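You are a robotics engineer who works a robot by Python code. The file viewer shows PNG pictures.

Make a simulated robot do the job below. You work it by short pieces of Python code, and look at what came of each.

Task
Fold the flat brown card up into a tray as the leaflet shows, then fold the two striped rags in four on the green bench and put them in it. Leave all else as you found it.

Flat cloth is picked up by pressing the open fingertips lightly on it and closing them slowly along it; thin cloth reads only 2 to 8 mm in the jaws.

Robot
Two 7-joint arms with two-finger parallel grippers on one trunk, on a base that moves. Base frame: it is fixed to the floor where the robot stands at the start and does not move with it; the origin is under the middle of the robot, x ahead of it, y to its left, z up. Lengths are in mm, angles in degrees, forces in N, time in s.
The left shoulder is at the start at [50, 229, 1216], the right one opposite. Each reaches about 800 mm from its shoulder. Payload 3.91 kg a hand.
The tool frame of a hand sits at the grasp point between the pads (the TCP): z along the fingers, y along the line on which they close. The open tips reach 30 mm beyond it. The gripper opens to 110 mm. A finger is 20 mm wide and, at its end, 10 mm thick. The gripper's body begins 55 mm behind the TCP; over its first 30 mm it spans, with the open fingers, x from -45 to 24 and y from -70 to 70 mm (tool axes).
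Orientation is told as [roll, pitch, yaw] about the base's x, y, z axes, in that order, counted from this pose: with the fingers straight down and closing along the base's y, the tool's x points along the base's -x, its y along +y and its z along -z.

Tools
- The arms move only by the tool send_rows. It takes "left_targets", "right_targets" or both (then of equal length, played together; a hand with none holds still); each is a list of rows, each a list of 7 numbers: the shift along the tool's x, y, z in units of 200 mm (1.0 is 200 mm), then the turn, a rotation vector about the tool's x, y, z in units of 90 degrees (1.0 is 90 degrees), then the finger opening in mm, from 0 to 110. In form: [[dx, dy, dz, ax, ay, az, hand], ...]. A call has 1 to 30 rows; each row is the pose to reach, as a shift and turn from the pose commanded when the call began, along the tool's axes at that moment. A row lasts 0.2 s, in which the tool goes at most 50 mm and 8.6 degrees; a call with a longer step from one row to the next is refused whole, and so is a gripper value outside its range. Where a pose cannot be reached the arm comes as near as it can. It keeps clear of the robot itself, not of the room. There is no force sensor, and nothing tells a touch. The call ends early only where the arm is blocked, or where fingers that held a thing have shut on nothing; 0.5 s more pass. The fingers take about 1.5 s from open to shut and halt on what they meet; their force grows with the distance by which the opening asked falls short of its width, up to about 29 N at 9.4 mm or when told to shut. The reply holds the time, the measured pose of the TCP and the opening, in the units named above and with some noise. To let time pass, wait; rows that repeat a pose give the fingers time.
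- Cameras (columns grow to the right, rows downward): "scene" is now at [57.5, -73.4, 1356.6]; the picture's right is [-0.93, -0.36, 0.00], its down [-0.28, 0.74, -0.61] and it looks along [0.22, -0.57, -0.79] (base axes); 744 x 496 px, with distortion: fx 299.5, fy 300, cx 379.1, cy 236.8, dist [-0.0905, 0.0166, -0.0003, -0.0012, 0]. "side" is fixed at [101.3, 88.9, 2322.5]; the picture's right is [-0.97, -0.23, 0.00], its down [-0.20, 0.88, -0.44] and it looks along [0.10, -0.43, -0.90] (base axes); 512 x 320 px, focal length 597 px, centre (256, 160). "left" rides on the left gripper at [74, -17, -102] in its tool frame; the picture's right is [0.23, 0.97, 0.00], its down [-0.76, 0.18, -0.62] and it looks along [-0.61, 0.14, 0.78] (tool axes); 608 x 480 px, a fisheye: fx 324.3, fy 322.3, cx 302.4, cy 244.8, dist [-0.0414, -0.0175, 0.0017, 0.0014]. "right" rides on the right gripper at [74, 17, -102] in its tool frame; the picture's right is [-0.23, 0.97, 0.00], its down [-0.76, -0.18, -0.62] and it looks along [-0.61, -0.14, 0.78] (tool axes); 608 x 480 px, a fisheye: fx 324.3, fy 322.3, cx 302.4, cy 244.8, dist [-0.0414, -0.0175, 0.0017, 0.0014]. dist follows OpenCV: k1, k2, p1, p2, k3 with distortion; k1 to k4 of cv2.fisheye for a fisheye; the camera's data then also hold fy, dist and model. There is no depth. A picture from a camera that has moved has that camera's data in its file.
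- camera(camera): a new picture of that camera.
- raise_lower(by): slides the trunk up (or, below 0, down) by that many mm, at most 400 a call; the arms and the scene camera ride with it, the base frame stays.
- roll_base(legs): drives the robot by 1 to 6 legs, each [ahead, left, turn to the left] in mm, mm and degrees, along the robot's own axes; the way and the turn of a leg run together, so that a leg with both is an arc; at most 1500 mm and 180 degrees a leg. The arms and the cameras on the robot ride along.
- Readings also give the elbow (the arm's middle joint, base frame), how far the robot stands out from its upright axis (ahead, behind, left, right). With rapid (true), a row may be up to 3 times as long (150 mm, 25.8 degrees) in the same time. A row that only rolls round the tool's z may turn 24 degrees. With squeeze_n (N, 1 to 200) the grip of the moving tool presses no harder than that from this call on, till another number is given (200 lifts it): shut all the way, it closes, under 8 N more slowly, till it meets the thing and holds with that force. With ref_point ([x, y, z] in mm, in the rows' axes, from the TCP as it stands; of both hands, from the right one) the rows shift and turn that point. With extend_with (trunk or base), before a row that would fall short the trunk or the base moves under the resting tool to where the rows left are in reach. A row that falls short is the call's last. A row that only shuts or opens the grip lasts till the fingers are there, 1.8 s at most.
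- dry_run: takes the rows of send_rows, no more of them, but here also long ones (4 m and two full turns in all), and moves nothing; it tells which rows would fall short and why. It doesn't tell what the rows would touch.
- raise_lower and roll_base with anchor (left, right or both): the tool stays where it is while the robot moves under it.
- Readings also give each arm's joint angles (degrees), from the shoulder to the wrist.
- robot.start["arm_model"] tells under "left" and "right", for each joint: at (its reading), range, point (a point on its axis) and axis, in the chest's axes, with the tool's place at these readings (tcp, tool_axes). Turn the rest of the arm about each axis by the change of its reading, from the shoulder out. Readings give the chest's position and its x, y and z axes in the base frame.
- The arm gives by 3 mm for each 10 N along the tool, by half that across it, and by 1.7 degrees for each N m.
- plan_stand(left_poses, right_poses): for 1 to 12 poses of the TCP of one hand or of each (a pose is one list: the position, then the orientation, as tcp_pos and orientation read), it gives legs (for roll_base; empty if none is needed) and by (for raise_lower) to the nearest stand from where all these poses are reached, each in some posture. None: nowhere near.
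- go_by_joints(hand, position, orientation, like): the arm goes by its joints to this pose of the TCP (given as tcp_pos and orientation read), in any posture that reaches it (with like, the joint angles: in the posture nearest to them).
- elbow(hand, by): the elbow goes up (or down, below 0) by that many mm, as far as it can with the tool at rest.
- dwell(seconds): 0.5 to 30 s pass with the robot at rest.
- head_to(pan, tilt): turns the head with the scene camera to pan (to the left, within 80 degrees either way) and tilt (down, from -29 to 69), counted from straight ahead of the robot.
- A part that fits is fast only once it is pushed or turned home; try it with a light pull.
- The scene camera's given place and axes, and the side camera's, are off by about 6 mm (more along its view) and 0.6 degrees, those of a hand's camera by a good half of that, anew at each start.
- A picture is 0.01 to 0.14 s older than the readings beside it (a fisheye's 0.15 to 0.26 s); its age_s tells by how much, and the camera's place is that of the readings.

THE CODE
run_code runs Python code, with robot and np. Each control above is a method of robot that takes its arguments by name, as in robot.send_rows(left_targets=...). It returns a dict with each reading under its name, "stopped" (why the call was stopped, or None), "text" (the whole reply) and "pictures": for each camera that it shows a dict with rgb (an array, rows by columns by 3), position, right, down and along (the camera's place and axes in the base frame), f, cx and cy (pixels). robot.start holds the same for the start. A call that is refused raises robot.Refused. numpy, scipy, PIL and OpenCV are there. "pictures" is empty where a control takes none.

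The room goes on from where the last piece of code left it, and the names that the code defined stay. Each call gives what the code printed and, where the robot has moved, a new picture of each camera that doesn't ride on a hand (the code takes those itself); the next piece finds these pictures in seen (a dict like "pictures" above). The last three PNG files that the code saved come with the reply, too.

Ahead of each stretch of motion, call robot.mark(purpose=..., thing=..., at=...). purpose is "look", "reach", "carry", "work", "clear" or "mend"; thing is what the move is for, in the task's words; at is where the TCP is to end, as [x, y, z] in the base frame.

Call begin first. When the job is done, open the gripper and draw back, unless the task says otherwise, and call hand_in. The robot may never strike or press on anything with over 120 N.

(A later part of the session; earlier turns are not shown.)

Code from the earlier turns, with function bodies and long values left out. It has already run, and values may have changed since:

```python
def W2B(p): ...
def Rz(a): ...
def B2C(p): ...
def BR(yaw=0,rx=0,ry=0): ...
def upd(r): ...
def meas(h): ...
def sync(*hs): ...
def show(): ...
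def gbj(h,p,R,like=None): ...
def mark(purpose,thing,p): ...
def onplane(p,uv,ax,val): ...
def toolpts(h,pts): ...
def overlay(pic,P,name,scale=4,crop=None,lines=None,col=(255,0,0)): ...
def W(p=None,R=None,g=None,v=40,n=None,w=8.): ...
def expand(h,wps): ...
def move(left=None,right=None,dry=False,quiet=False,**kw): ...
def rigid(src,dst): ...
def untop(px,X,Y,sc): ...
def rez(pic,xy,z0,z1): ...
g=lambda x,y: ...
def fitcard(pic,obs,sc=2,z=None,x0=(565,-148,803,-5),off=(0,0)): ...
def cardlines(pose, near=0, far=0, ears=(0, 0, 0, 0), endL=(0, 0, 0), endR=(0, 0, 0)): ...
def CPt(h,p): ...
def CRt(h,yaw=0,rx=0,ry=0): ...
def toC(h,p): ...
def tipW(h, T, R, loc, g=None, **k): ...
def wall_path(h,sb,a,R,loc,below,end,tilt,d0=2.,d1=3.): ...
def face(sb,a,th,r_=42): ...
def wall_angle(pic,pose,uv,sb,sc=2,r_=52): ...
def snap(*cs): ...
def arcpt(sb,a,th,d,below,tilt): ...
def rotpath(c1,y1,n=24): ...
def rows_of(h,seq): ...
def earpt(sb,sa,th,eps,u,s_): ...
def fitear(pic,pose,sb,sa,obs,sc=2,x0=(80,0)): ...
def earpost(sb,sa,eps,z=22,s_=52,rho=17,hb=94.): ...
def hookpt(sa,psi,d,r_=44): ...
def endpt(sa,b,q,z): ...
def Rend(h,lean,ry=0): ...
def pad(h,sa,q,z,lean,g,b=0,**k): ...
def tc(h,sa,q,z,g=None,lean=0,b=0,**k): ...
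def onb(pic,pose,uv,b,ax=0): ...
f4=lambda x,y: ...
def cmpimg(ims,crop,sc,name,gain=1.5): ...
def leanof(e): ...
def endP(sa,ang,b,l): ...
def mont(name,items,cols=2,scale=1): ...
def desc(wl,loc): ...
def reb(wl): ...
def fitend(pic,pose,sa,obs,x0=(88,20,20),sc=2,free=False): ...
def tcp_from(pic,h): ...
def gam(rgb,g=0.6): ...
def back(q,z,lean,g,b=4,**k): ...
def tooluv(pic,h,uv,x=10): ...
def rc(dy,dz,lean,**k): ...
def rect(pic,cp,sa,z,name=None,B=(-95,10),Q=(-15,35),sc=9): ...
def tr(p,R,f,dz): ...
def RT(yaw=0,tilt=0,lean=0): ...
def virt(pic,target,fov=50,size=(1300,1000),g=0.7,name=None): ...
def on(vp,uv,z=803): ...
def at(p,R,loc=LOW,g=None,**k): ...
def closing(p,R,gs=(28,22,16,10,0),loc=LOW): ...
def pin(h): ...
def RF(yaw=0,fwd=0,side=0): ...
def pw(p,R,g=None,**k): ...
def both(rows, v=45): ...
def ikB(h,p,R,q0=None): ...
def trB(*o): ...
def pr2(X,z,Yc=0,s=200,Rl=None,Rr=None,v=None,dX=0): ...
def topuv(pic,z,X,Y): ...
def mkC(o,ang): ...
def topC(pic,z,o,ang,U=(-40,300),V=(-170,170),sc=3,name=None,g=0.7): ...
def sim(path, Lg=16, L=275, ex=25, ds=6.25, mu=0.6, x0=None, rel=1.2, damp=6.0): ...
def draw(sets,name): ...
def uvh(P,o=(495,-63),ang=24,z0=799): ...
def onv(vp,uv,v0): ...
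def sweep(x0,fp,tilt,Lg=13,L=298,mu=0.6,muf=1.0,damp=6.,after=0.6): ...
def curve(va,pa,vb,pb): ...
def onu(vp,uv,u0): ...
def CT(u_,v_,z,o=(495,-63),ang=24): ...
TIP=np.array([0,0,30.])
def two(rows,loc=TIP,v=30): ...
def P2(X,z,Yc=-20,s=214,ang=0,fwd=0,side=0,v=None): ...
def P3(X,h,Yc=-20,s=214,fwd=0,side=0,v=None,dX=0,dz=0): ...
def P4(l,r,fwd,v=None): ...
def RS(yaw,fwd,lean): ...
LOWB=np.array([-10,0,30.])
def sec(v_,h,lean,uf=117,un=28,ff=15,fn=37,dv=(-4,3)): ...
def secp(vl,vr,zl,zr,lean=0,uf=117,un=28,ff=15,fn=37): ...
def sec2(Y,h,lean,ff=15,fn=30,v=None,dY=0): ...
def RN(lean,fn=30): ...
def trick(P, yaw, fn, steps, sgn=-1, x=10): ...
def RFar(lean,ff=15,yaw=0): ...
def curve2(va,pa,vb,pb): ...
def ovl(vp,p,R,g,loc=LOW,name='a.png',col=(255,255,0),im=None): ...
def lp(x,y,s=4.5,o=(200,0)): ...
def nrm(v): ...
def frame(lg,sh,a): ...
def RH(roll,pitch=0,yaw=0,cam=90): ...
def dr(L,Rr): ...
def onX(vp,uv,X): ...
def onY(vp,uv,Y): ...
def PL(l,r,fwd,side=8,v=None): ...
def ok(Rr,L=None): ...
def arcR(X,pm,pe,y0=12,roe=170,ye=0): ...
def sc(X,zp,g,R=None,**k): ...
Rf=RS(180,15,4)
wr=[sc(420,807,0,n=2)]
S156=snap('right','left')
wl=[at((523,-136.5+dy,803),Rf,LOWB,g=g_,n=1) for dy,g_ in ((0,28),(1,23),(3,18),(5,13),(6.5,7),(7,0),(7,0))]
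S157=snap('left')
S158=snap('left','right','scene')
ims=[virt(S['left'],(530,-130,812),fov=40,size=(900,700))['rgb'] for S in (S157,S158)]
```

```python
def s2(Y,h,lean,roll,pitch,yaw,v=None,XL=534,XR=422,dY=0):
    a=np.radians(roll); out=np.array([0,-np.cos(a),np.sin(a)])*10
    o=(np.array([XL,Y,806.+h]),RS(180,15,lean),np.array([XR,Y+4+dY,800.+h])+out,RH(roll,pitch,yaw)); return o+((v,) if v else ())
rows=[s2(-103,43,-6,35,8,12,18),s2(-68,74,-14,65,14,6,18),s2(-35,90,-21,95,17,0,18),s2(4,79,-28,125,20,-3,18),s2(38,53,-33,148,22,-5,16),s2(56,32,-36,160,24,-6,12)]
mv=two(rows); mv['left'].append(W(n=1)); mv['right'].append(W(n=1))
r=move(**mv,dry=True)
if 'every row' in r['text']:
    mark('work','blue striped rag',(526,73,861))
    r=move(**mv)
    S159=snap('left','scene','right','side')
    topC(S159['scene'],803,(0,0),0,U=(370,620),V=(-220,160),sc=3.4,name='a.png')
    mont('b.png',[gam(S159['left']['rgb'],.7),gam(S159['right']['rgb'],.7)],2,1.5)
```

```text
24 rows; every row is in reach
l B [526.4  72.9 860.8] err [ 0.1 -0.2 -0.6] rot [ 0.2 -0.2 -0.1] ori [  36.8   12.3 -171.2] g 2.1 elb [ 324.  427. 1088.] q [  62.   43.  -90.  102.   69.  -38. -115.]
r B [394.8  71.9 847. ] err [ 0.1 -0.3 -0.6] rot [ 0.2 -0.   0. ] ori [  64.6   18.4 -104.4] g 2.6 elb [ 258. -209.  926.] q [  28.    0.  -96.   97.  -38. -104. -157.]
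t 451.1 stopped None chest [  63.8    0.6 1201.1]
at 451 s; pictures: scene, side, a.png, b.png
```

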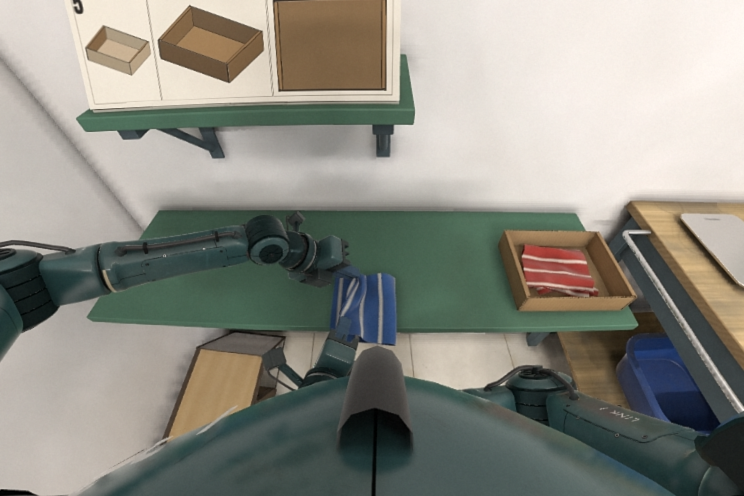

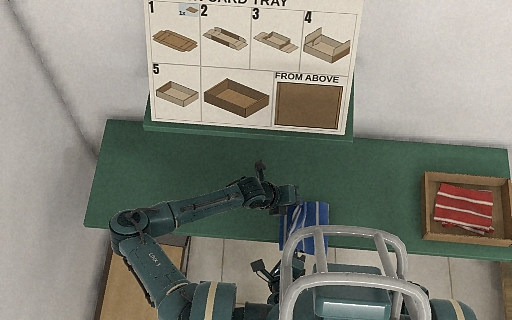

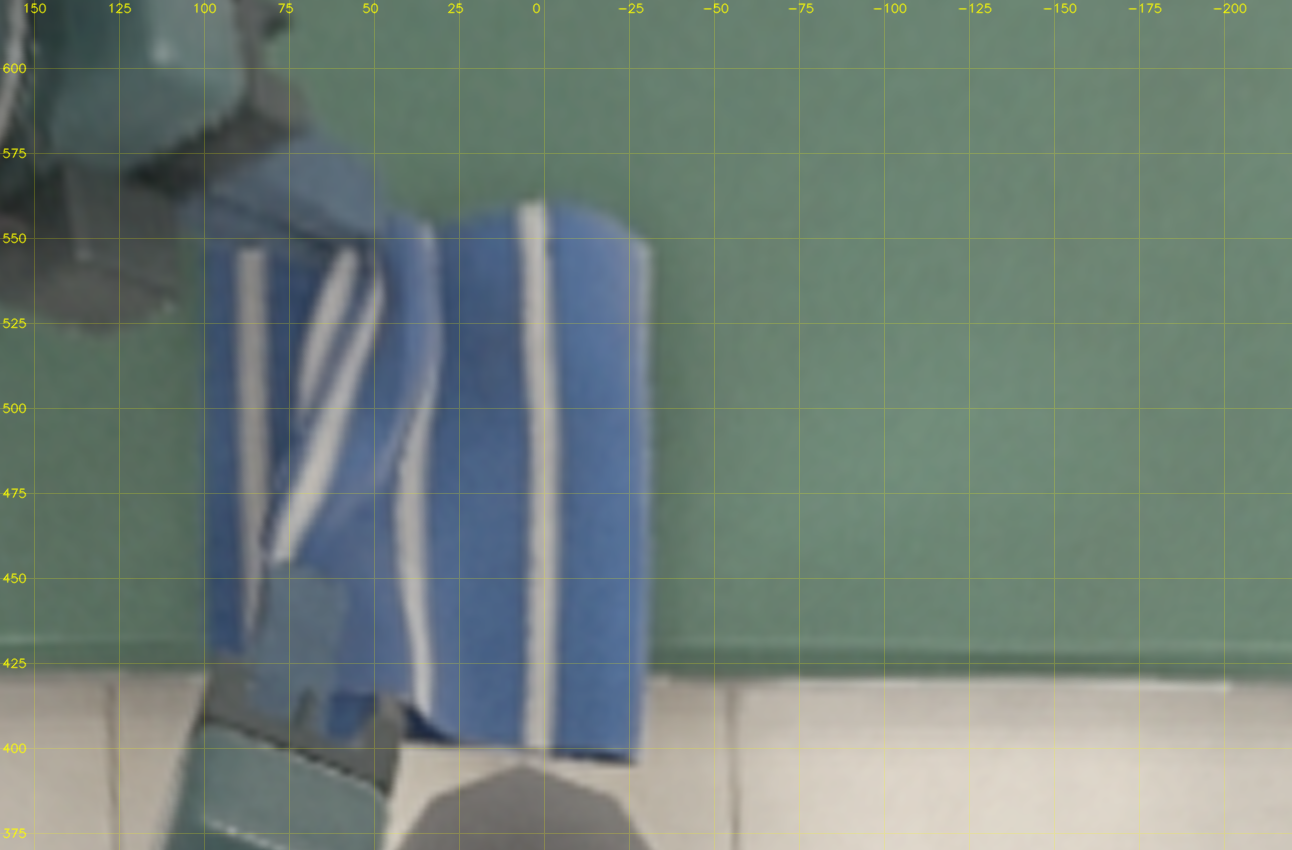

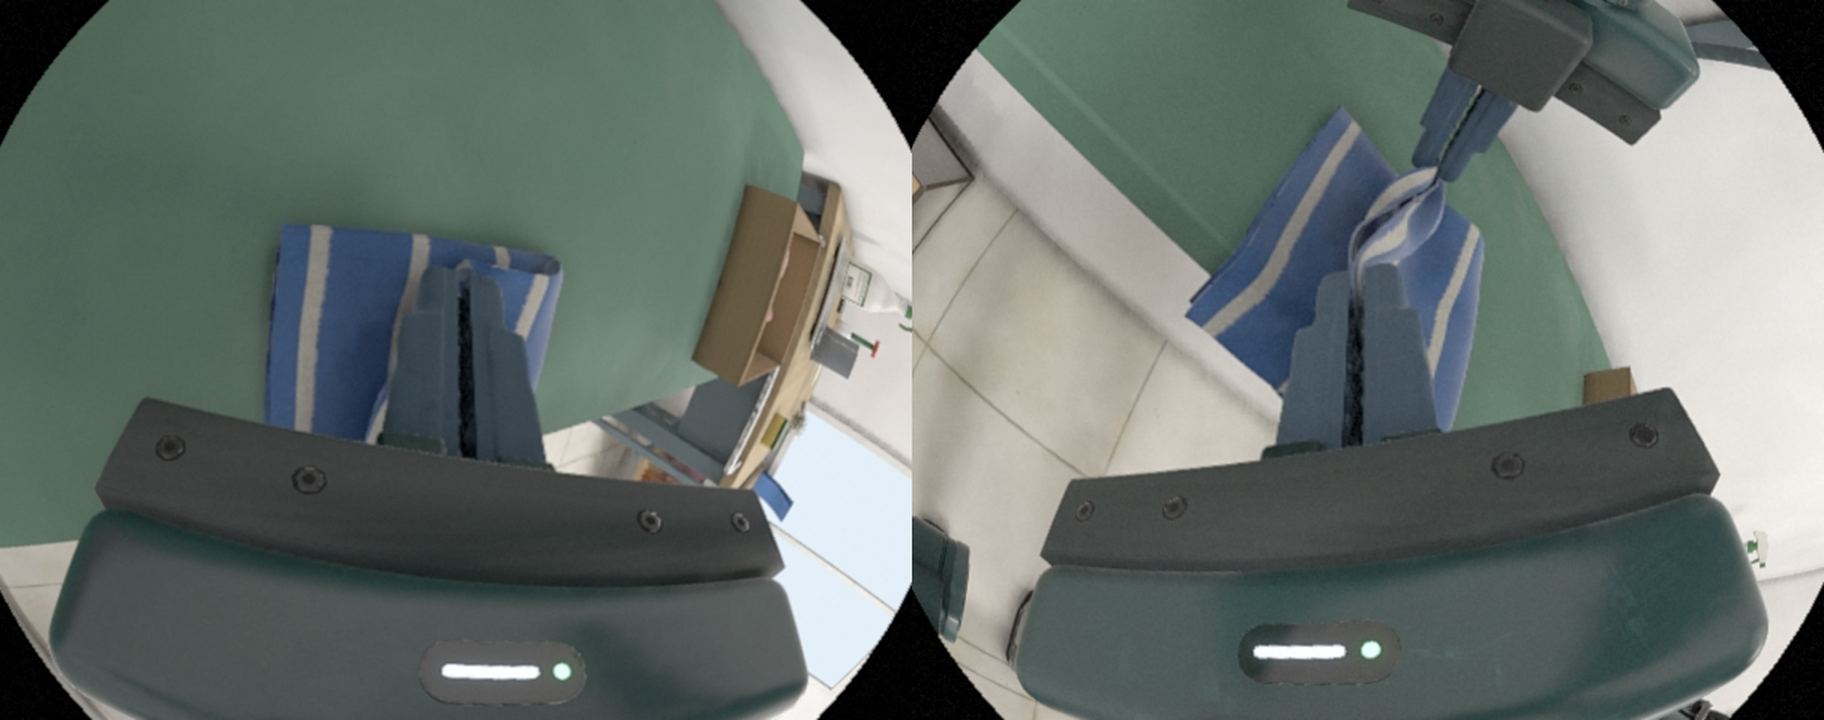

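```python
Vr=virt(S159['right'],(490,55,825),fov=45,size=(1200,900),name='a.png')
Vl=virt(S159['left'],(520,40,820),fov=60,size=(1200,900),name='b.png')
Vs=virt(S159['scene'],(480,45,820),fov=20,size=(1200,1000),name='c.png')
print(W2B(Vr['position']),W2B(Vl['position']))
print(on(S159['left'],(283/1.5,226/1.5),809),on(S159['right'],((1341-912)/1.5,108/1.5),801))
```

```text
[326.  143.2 925.5] [570.9 154.7 946.7]
[546.7 102.6 809. ] [534.7 102.2 801. ]
at 451 s; pictures: a.png, b.png, c.png
```

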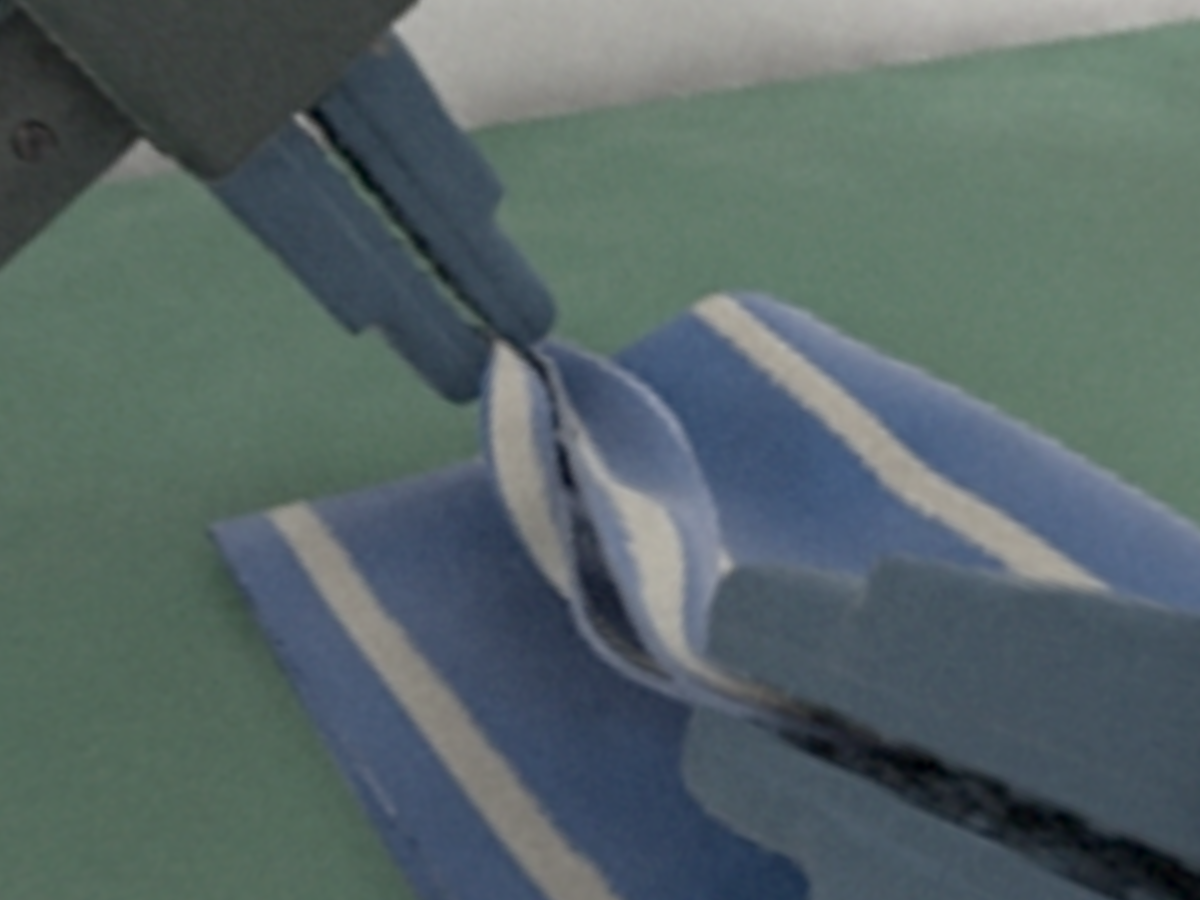

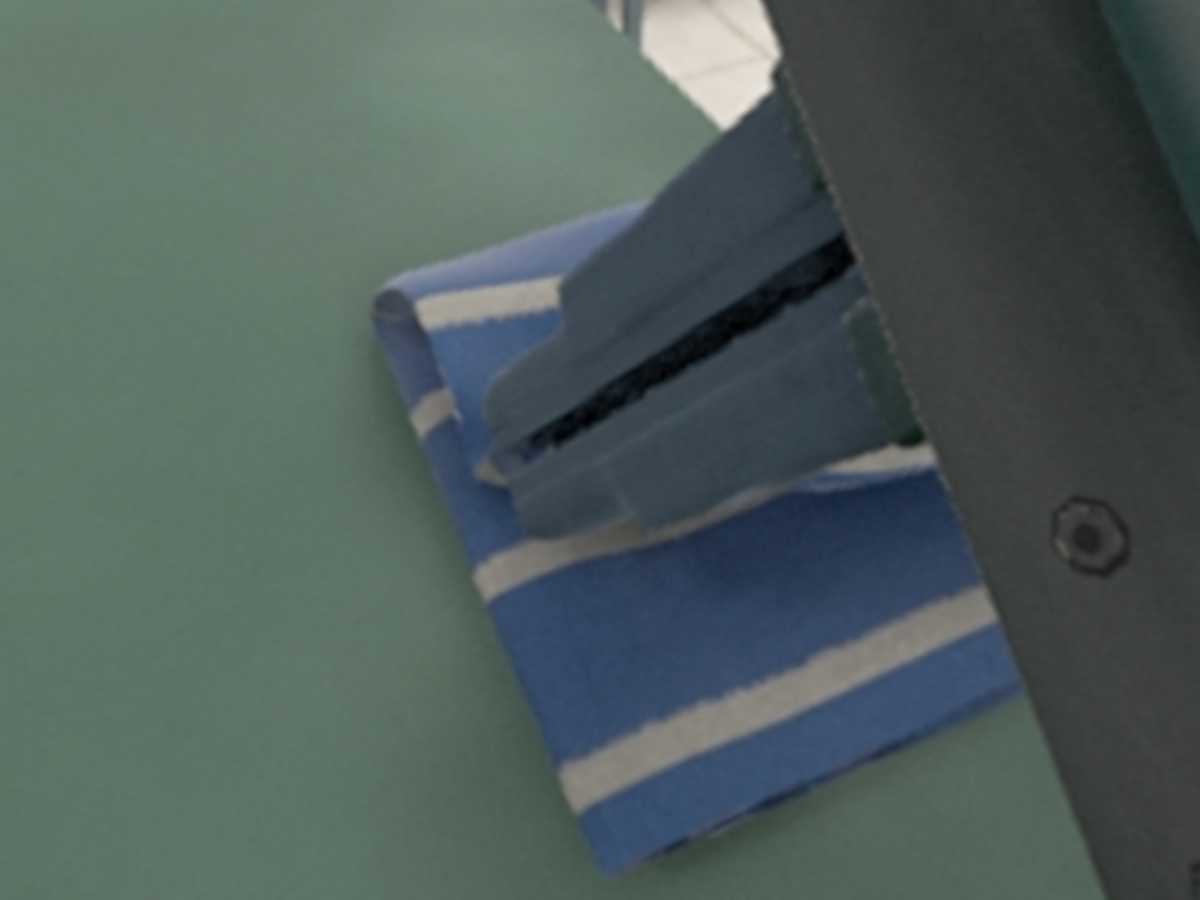

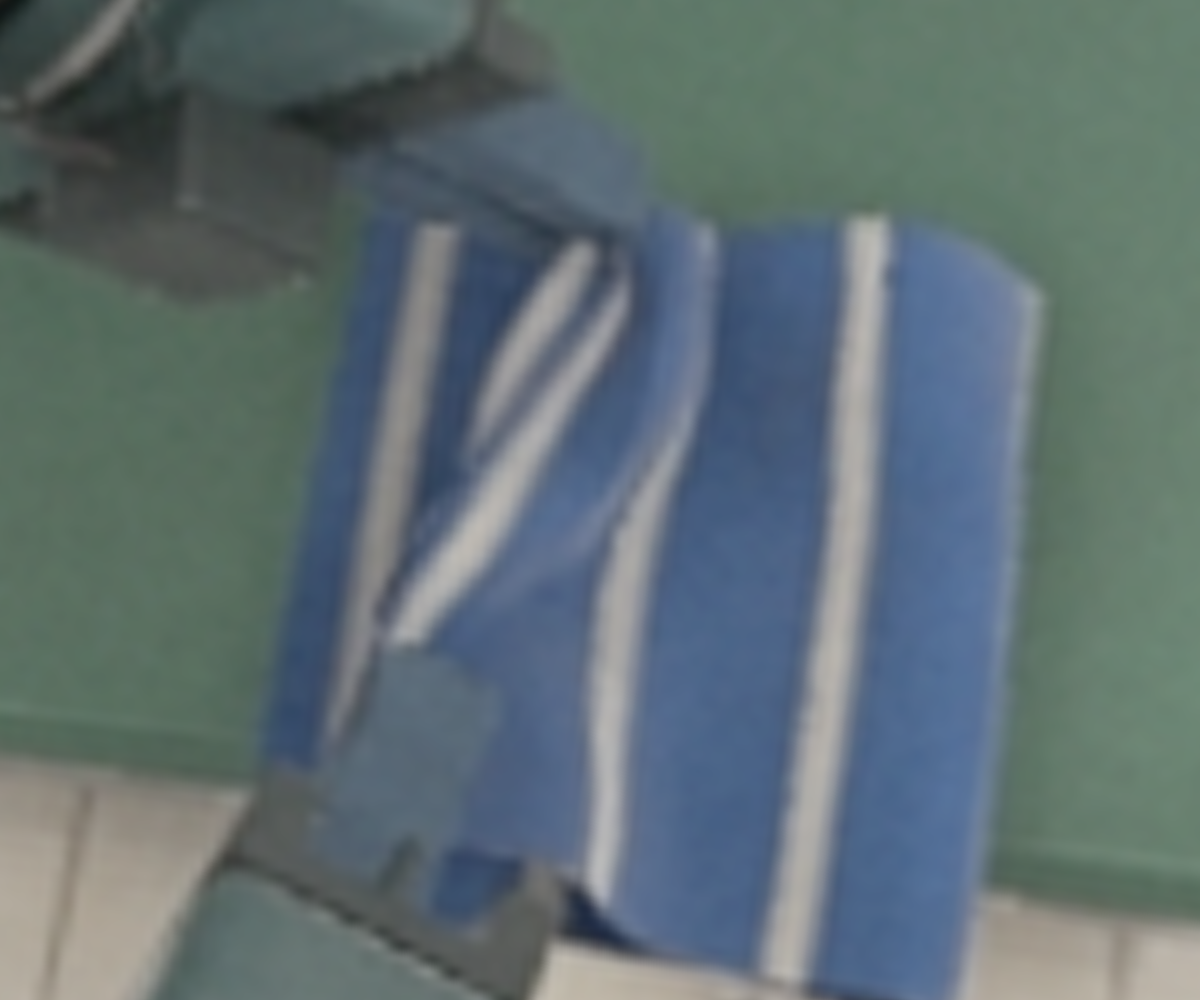

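```python
Rl1=RS(180,15,-38); Rr1=RH(172,26,-6)
wl=[at((536,72,826),Rl1,TIP,n=2),at((537,81,820),Rl1,TIP,n=2),at((537,86,828),Rl1,TIP,g=24,n=2),at((533,112,858),Rl1,TIP,g=24,v=14),W(n=1)]
wr=[at((422,83,820),RH(168,25,-6),TIP,n=2),at((421,91,809),Rr1,TIP,n=2),W(n=1)]
wr2=[at((419,92,812),Rr1,TIP,g=30,n=2),at((400,95,818),RH(170,36,-4),TIP,g=32,v=8),at((402,80,870),RH(150,45,0),TIP,g=40,v=20)]
r=move(left=wl,right=wr+[W(n=5)]+wr2,dry=True)
mark('work','blue striped rag',(529,99,843))
r=move(left=wl,right=wr)
S160=snap('left','scene','right')
topC(S160['scene'],803,(0,0),0,U=(370,600),V=(-80,160),sc=4,name='a.png')
Vr=virt(S160['right'],(490,70,812),fov=45,size=(1200,900),name='b.png')
Vl=virt(S160['left'],(510,60,812),fov=55,size=(1200,900),name='c.png')
```

```text
18 rows; every row is in reach
l B [525.5 129.8 880.8] err [ 0.2 -0.1 -0. ] rot [ 0.2 -0.1 -0.1] ori [  38.8   11.9 -170.8] g 23.9 elb [ 292.  465. 1108.] q [  63.   53.  -88.  105.   82.  -36. -129.]
r B [395.   92.9 821.5] err [ 0.8 -0.9 -0.7] rot [ 0.  -0.  -0.1] ori [ 63.8   7.2 -99.6] g 2.6 elb [ 260. -186.  930.] q [  29.   -4.  -98.   89.  -34. -102. -164.]
t 453.4 stopped None chest [  63.9    0.5 1201.1]
at 453 s; pictures: scene, side, a.png, b.png, c.png
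```

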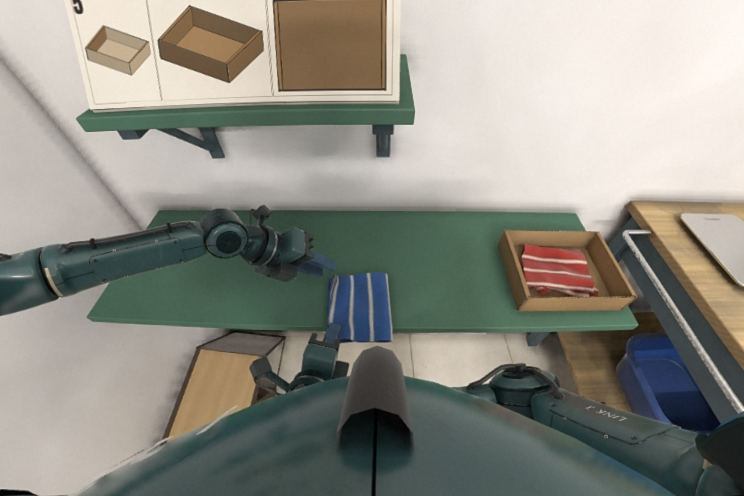

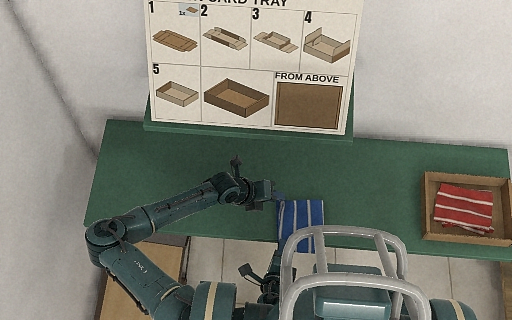

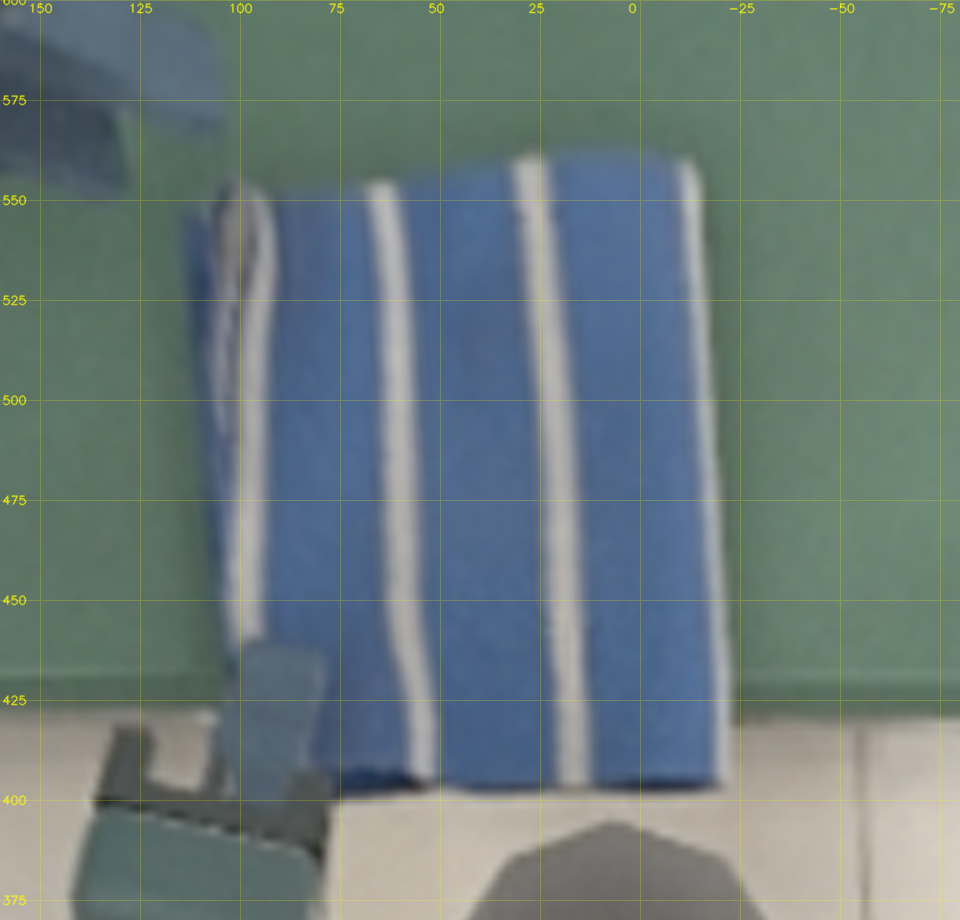

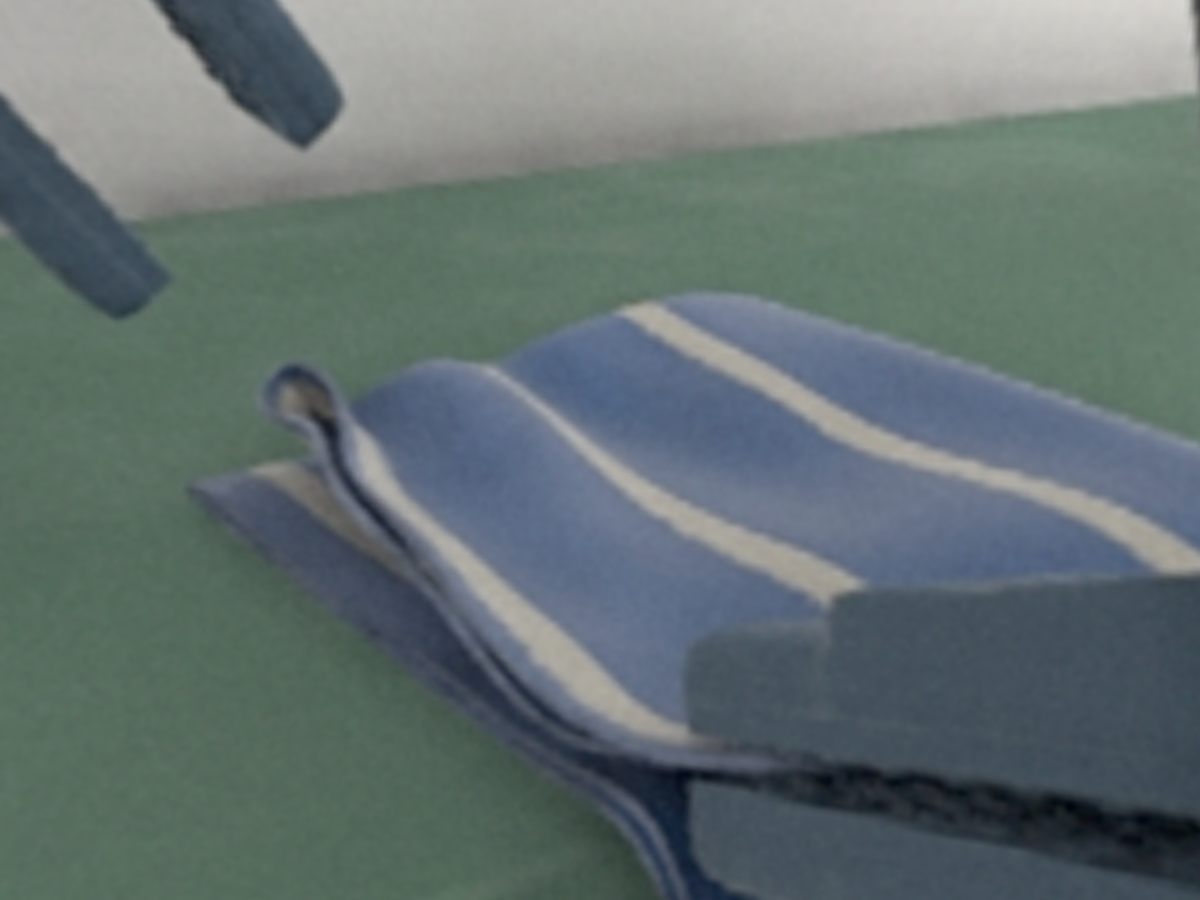

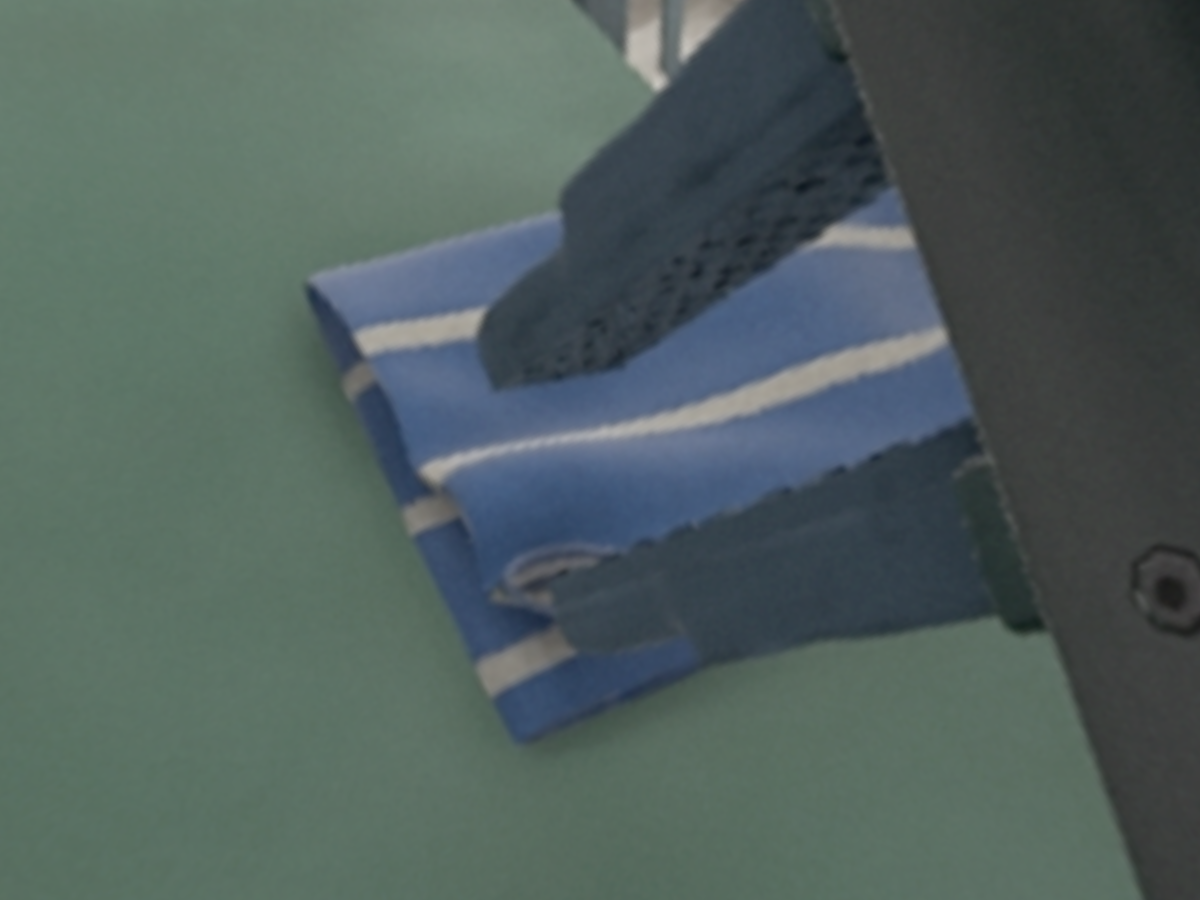

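```python
Rsp=Rz(3)@RS(180,6,5.5)
wr=wr2[:2]+[at((404,85,865),RH(150,48,0),TIP,g=40,v=20),at((440,35,880),RH(110,70,0),TIP,g=44),at((476,3,850),Rsp,TIP,g=44),W(n=1)]
wl=[at((500,230,915),RS(170,15,-22),TIP,g=24,v=30),W(n=1)]
r=move(left=wl,right=wr,dry=True)
if 'every row' in r['text']:
    mark('clear','blue striped rag',(376,97,836))
    r=move(left=wl,right=wr[:2],quiet=True)
    mark('reach','blue striped rag',(473,0,880))
    r=move(right=wr[2:])
    S161=snap('left','scene','right')
    topC(S161['scene'],803,(0,0),0,U=(370,600),V=(-80,160),sc=4,name='a.png')
    Vr=virt(S161['right'],(480,20,805),fov=62,size=(1200,1000)); ovl(Vr,(476,3,801),Rsp,44,loc=TIP,name='b.png')
    Vl=virt(S161['left'],(480,50,812),fov=40,size=(1200,900),name='c.png')
```

```text
18 rows; every row is in reach
l B [492.2 240.6 941.5] err [ 0.  -0.3 -0.4] rot [-0.1  0.  -0.2] ori [ 20.2  17.5 175.9] g 23.9 elb [ 231.  515. 1168.] q [  74.   70.  -89.  117.   82.  -54. -141.]
r B [473.1  -1.2 878.8] err [ 0.  -1.2 -0.9] rot [ 0.1  0.3 -0.1] ori [  -5.6    5.7 -177.7] g 43.7 elb [ 390. -314. 1085.] q [  67.   20.  -88.  101.   63.  -82. -101.]
t 459.4 stopped None chest [  63.8    0.8 1201.3]
at 459 s; pictures: scene, side, a.png, b.png, c.png
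```

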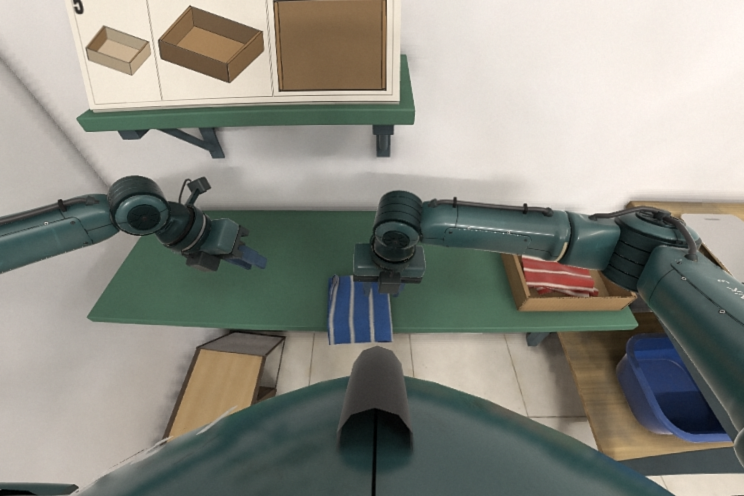

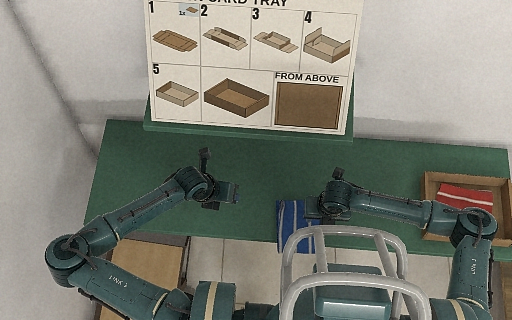

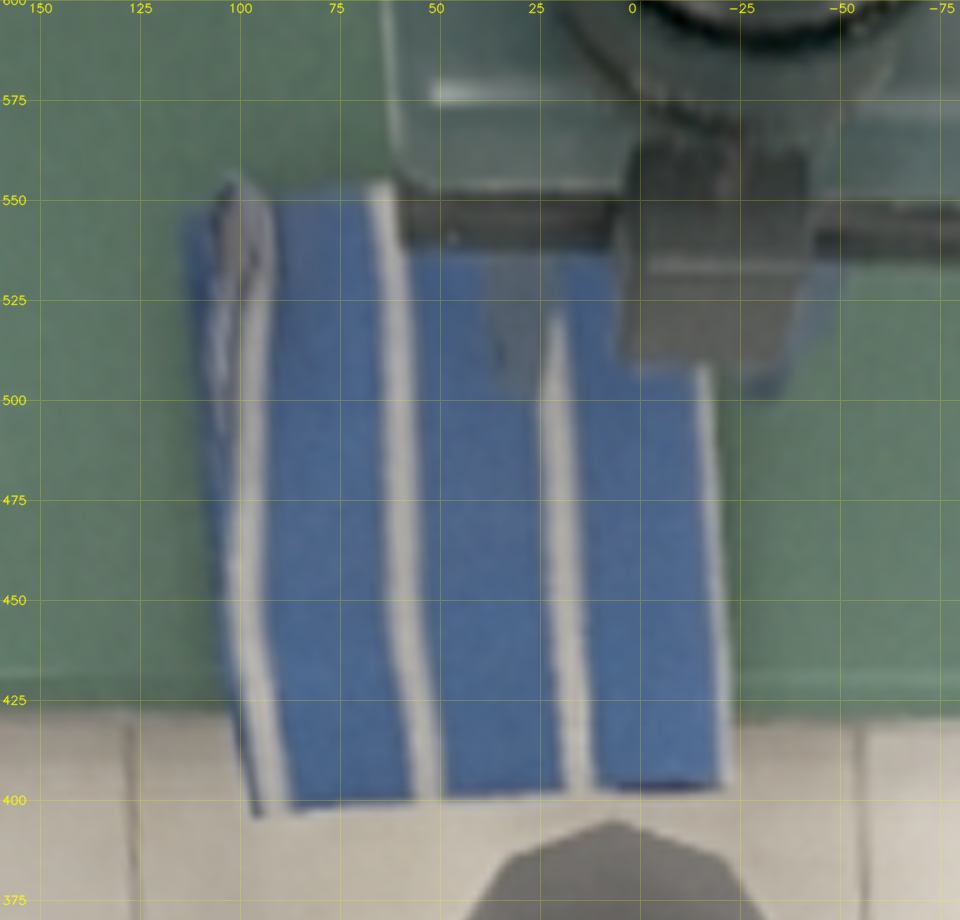

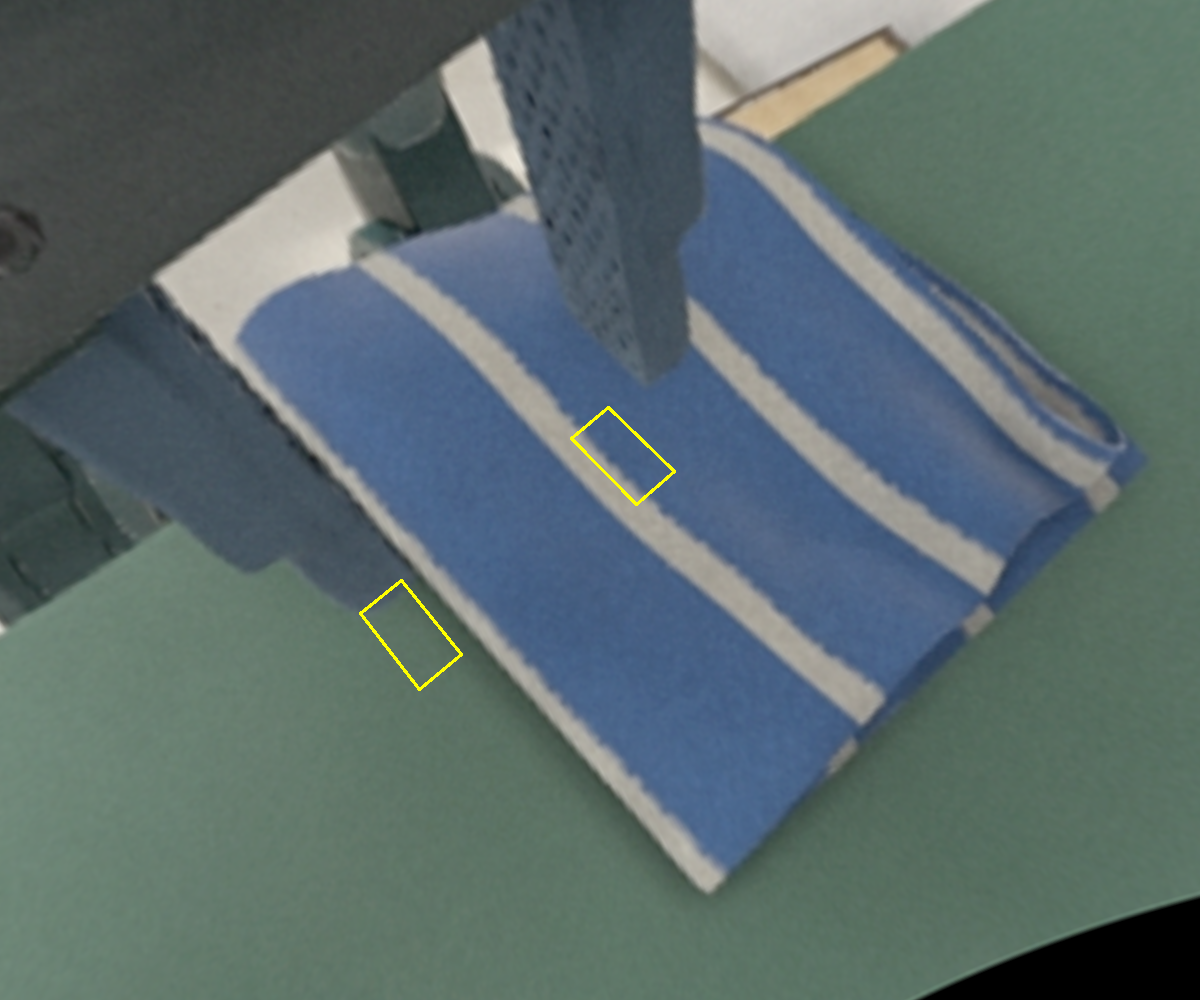

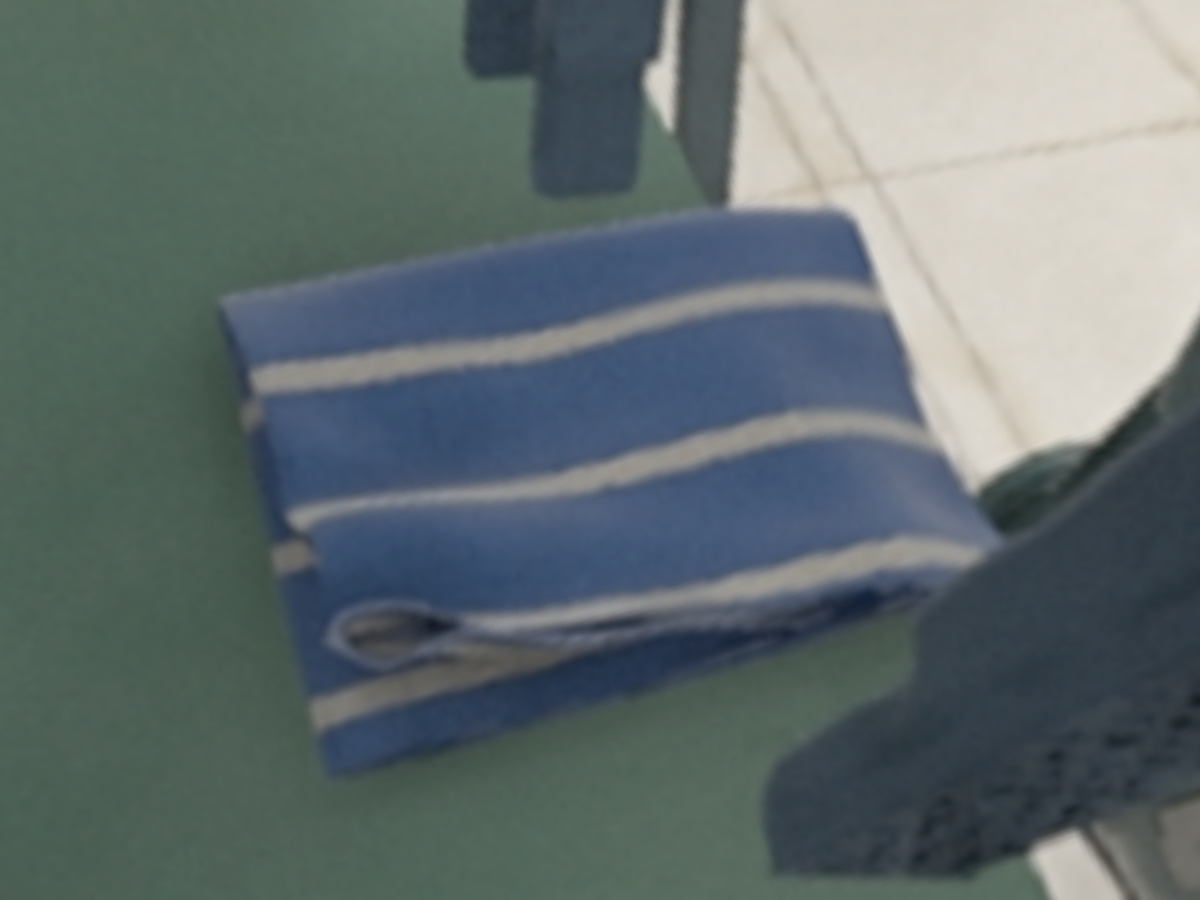

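```python
mark('reach','blue striped rag',(474,-1,829))
r=move(right=[at((477,2.5,816),Rsp,TIP,g=44,v=18),at((477,2.5,799),Rsp,TIP,g=44,v=7),W(n=1)])
S162=snap('right','left')
r=move(right=[at((477,2.5+dy,798.5),Rsp,TIP,g=g_,n=1) for dy,g_ in ((1,37),(2,30),(3,23),(4,16),(5,9),(5.5,0),(5.5,0))])
S163=snap('right','left')
r=move(right=[at((477,6,822),Rz(3)@RS(180,6,3),TIP,g=0,v=8),W(n=1)])
S164=snap('right','left')
mont('a.png',[virt(S['right'],(480,12,810),fov=62,size=(640,560))['rgb'] for S in (S162,S163,S164)]+[virt(S['left'],(480,30,815),fov=40,size=(640,560))['rgb'] for S in (S162,S163,S164)],3)
```

```text
l B [491.8 240.2 942. ] err [-0.4 -0.6  0.1] rot [-0.1 -0.1 -0.2] ori [ 20.2  17.6 175.9] g 23.9 elb [ 231.  515. 1168.] q [  74.   70.  -90.  117.   82.  -54. -141.]
r B [474.7  -1.  831.8] err [ 0.7 -0.5  3.1] rot [-0.2  0.1 -0. ] ori [  -5.3    5.9 -177.6] g 43.7 elb [ 382. -307. 1064.] q [  63.   19.  -91.   96.   59.  -77. -103.]
t 460.7 stopped None chest [  63.1    0.5 1201.5]
l B [491.9 240.2 941.8] err [-0.3 -0.7 -0.1] rot [-0.1 -0.1 -0.2] ori [ 20.2  17.6 175.9] g 23.9 elb [ 231.  515. 1168.] q [  74.   70.  -90.  117.   82.  -54. -141.]
r B [473.9   3.9 831.3] err [-0.1 -1.   3.1] rot [ 0.2  0.1 -0. ] ori [  -5.7    5.9 -177.6] g 3.9 elb [ 382. -304. 1063.] q [  63.   18.  -91.   95.   59.  -76. -103.]
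t 462.9 stopped None chest [  63.2    0.4 1201.3]
l B [492.4 240.3 941.7] err [ 0.2 -0.5 -0.2] rot [-0.1  0.  -0.2] ori [ 20.2  17.5 175.9] g 23.9 elb [ 231.  515. 1168.] q [  74.   70.  -89.  117.   82.  -54. -141.]
r B [474.5   3.8 851.2] err [ 0.5 -0.5 -0.6] rot [-0.1  0.2  0. ] ori [  -2.9    5.8 -177.3] g 3.1 elb [ 390. -298. 1074.] q [  65.   17.  -90.   96.   60.  -81. -102.]
t 464.0 stopped None chest [  63.8    0.6 1201.3]
at 464 s; pictures: scene, side, a.png
```

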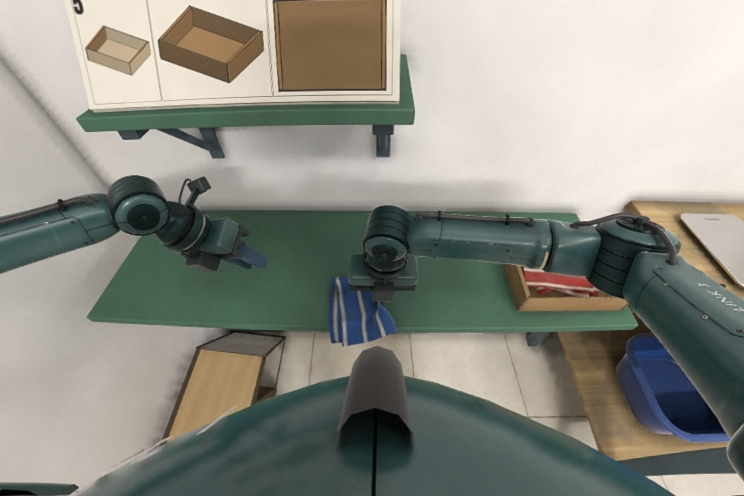

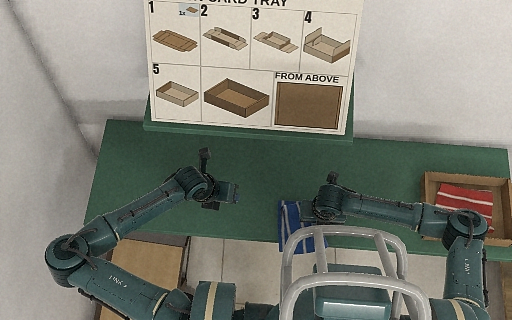

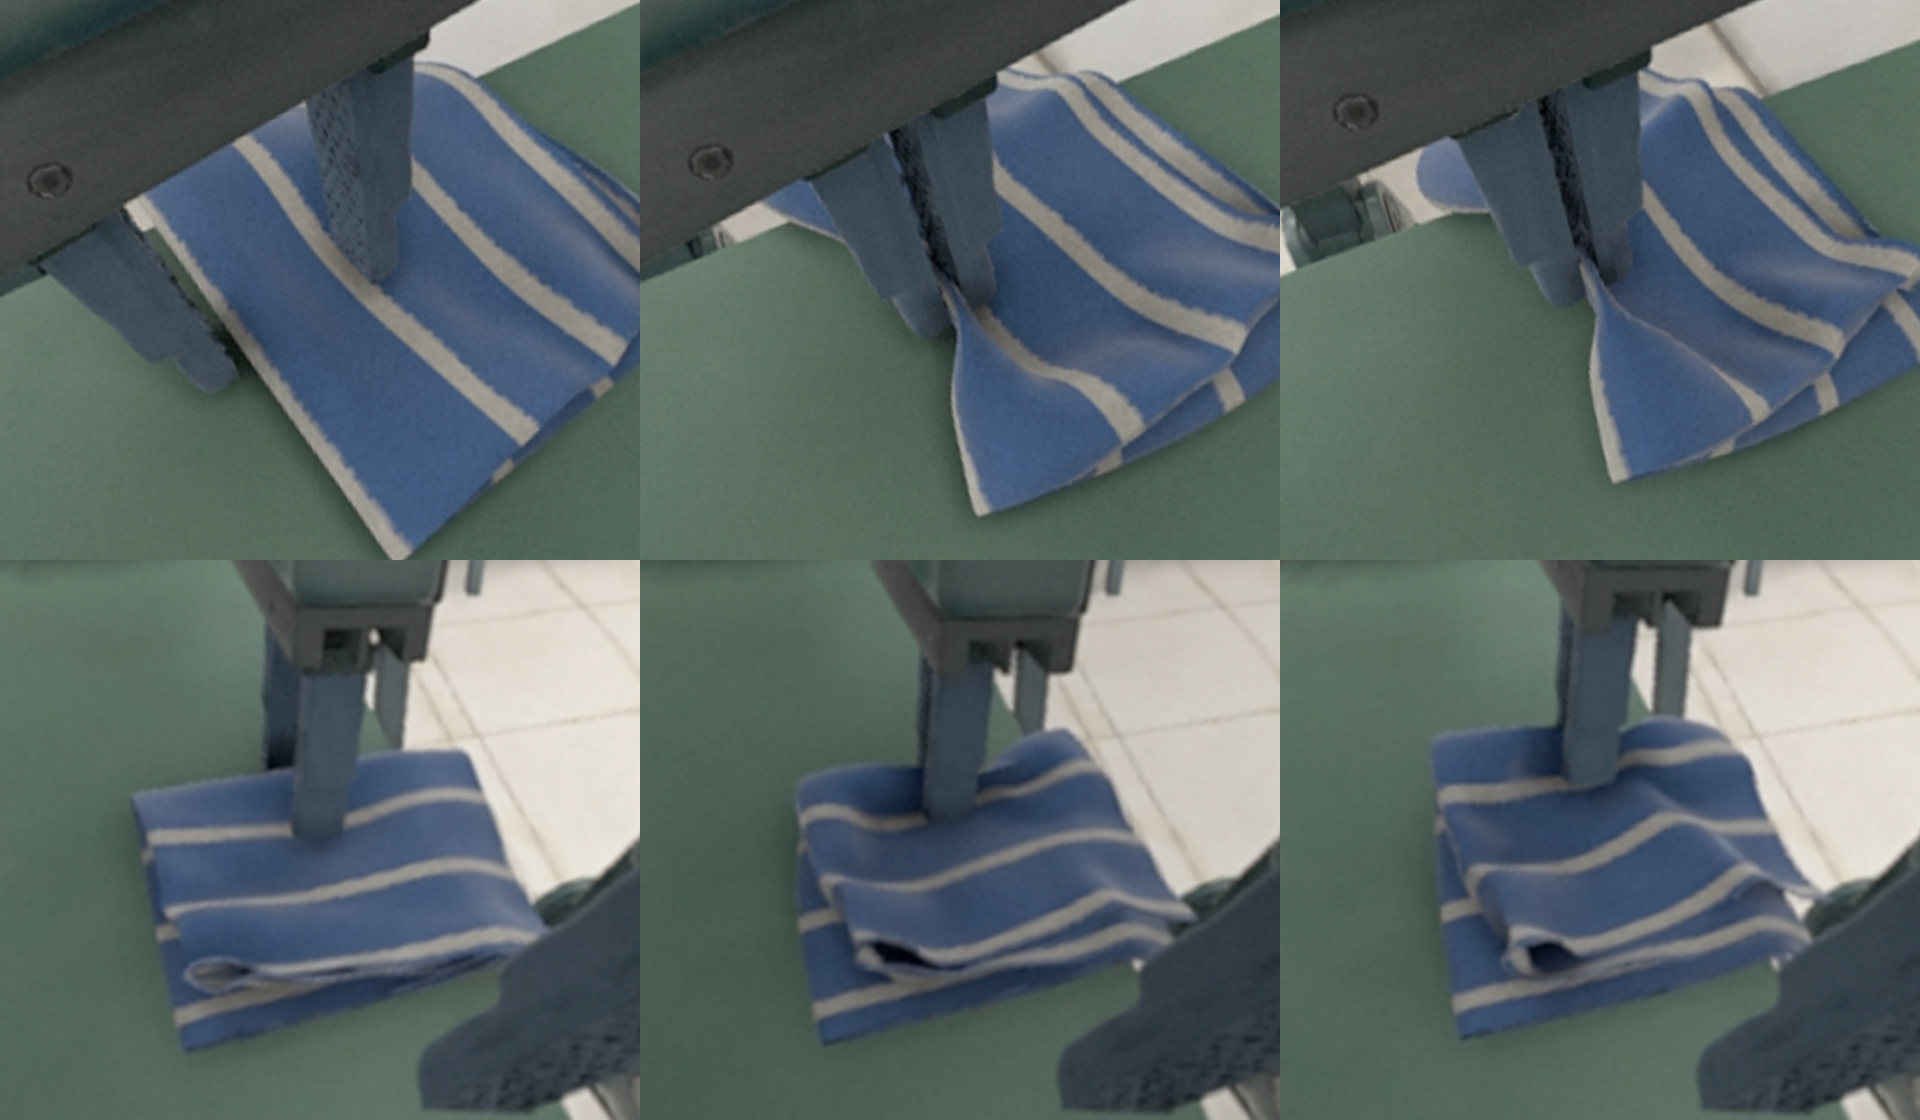

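```python
S165=snap('scene','left','right')
virt(S165['scene'],(450,30,815),fov=20,size=(1200,1000),name='a.png')
virt(S165['right'],(490,10,815),fov=45,size=(1200,1000),name='b.png')
virt(S165['left'],(470,40,815),fov=36,size=(1200,900),name='c.png');
```

```text
at 464 s; pictures: a.png, b.png, c.png
```

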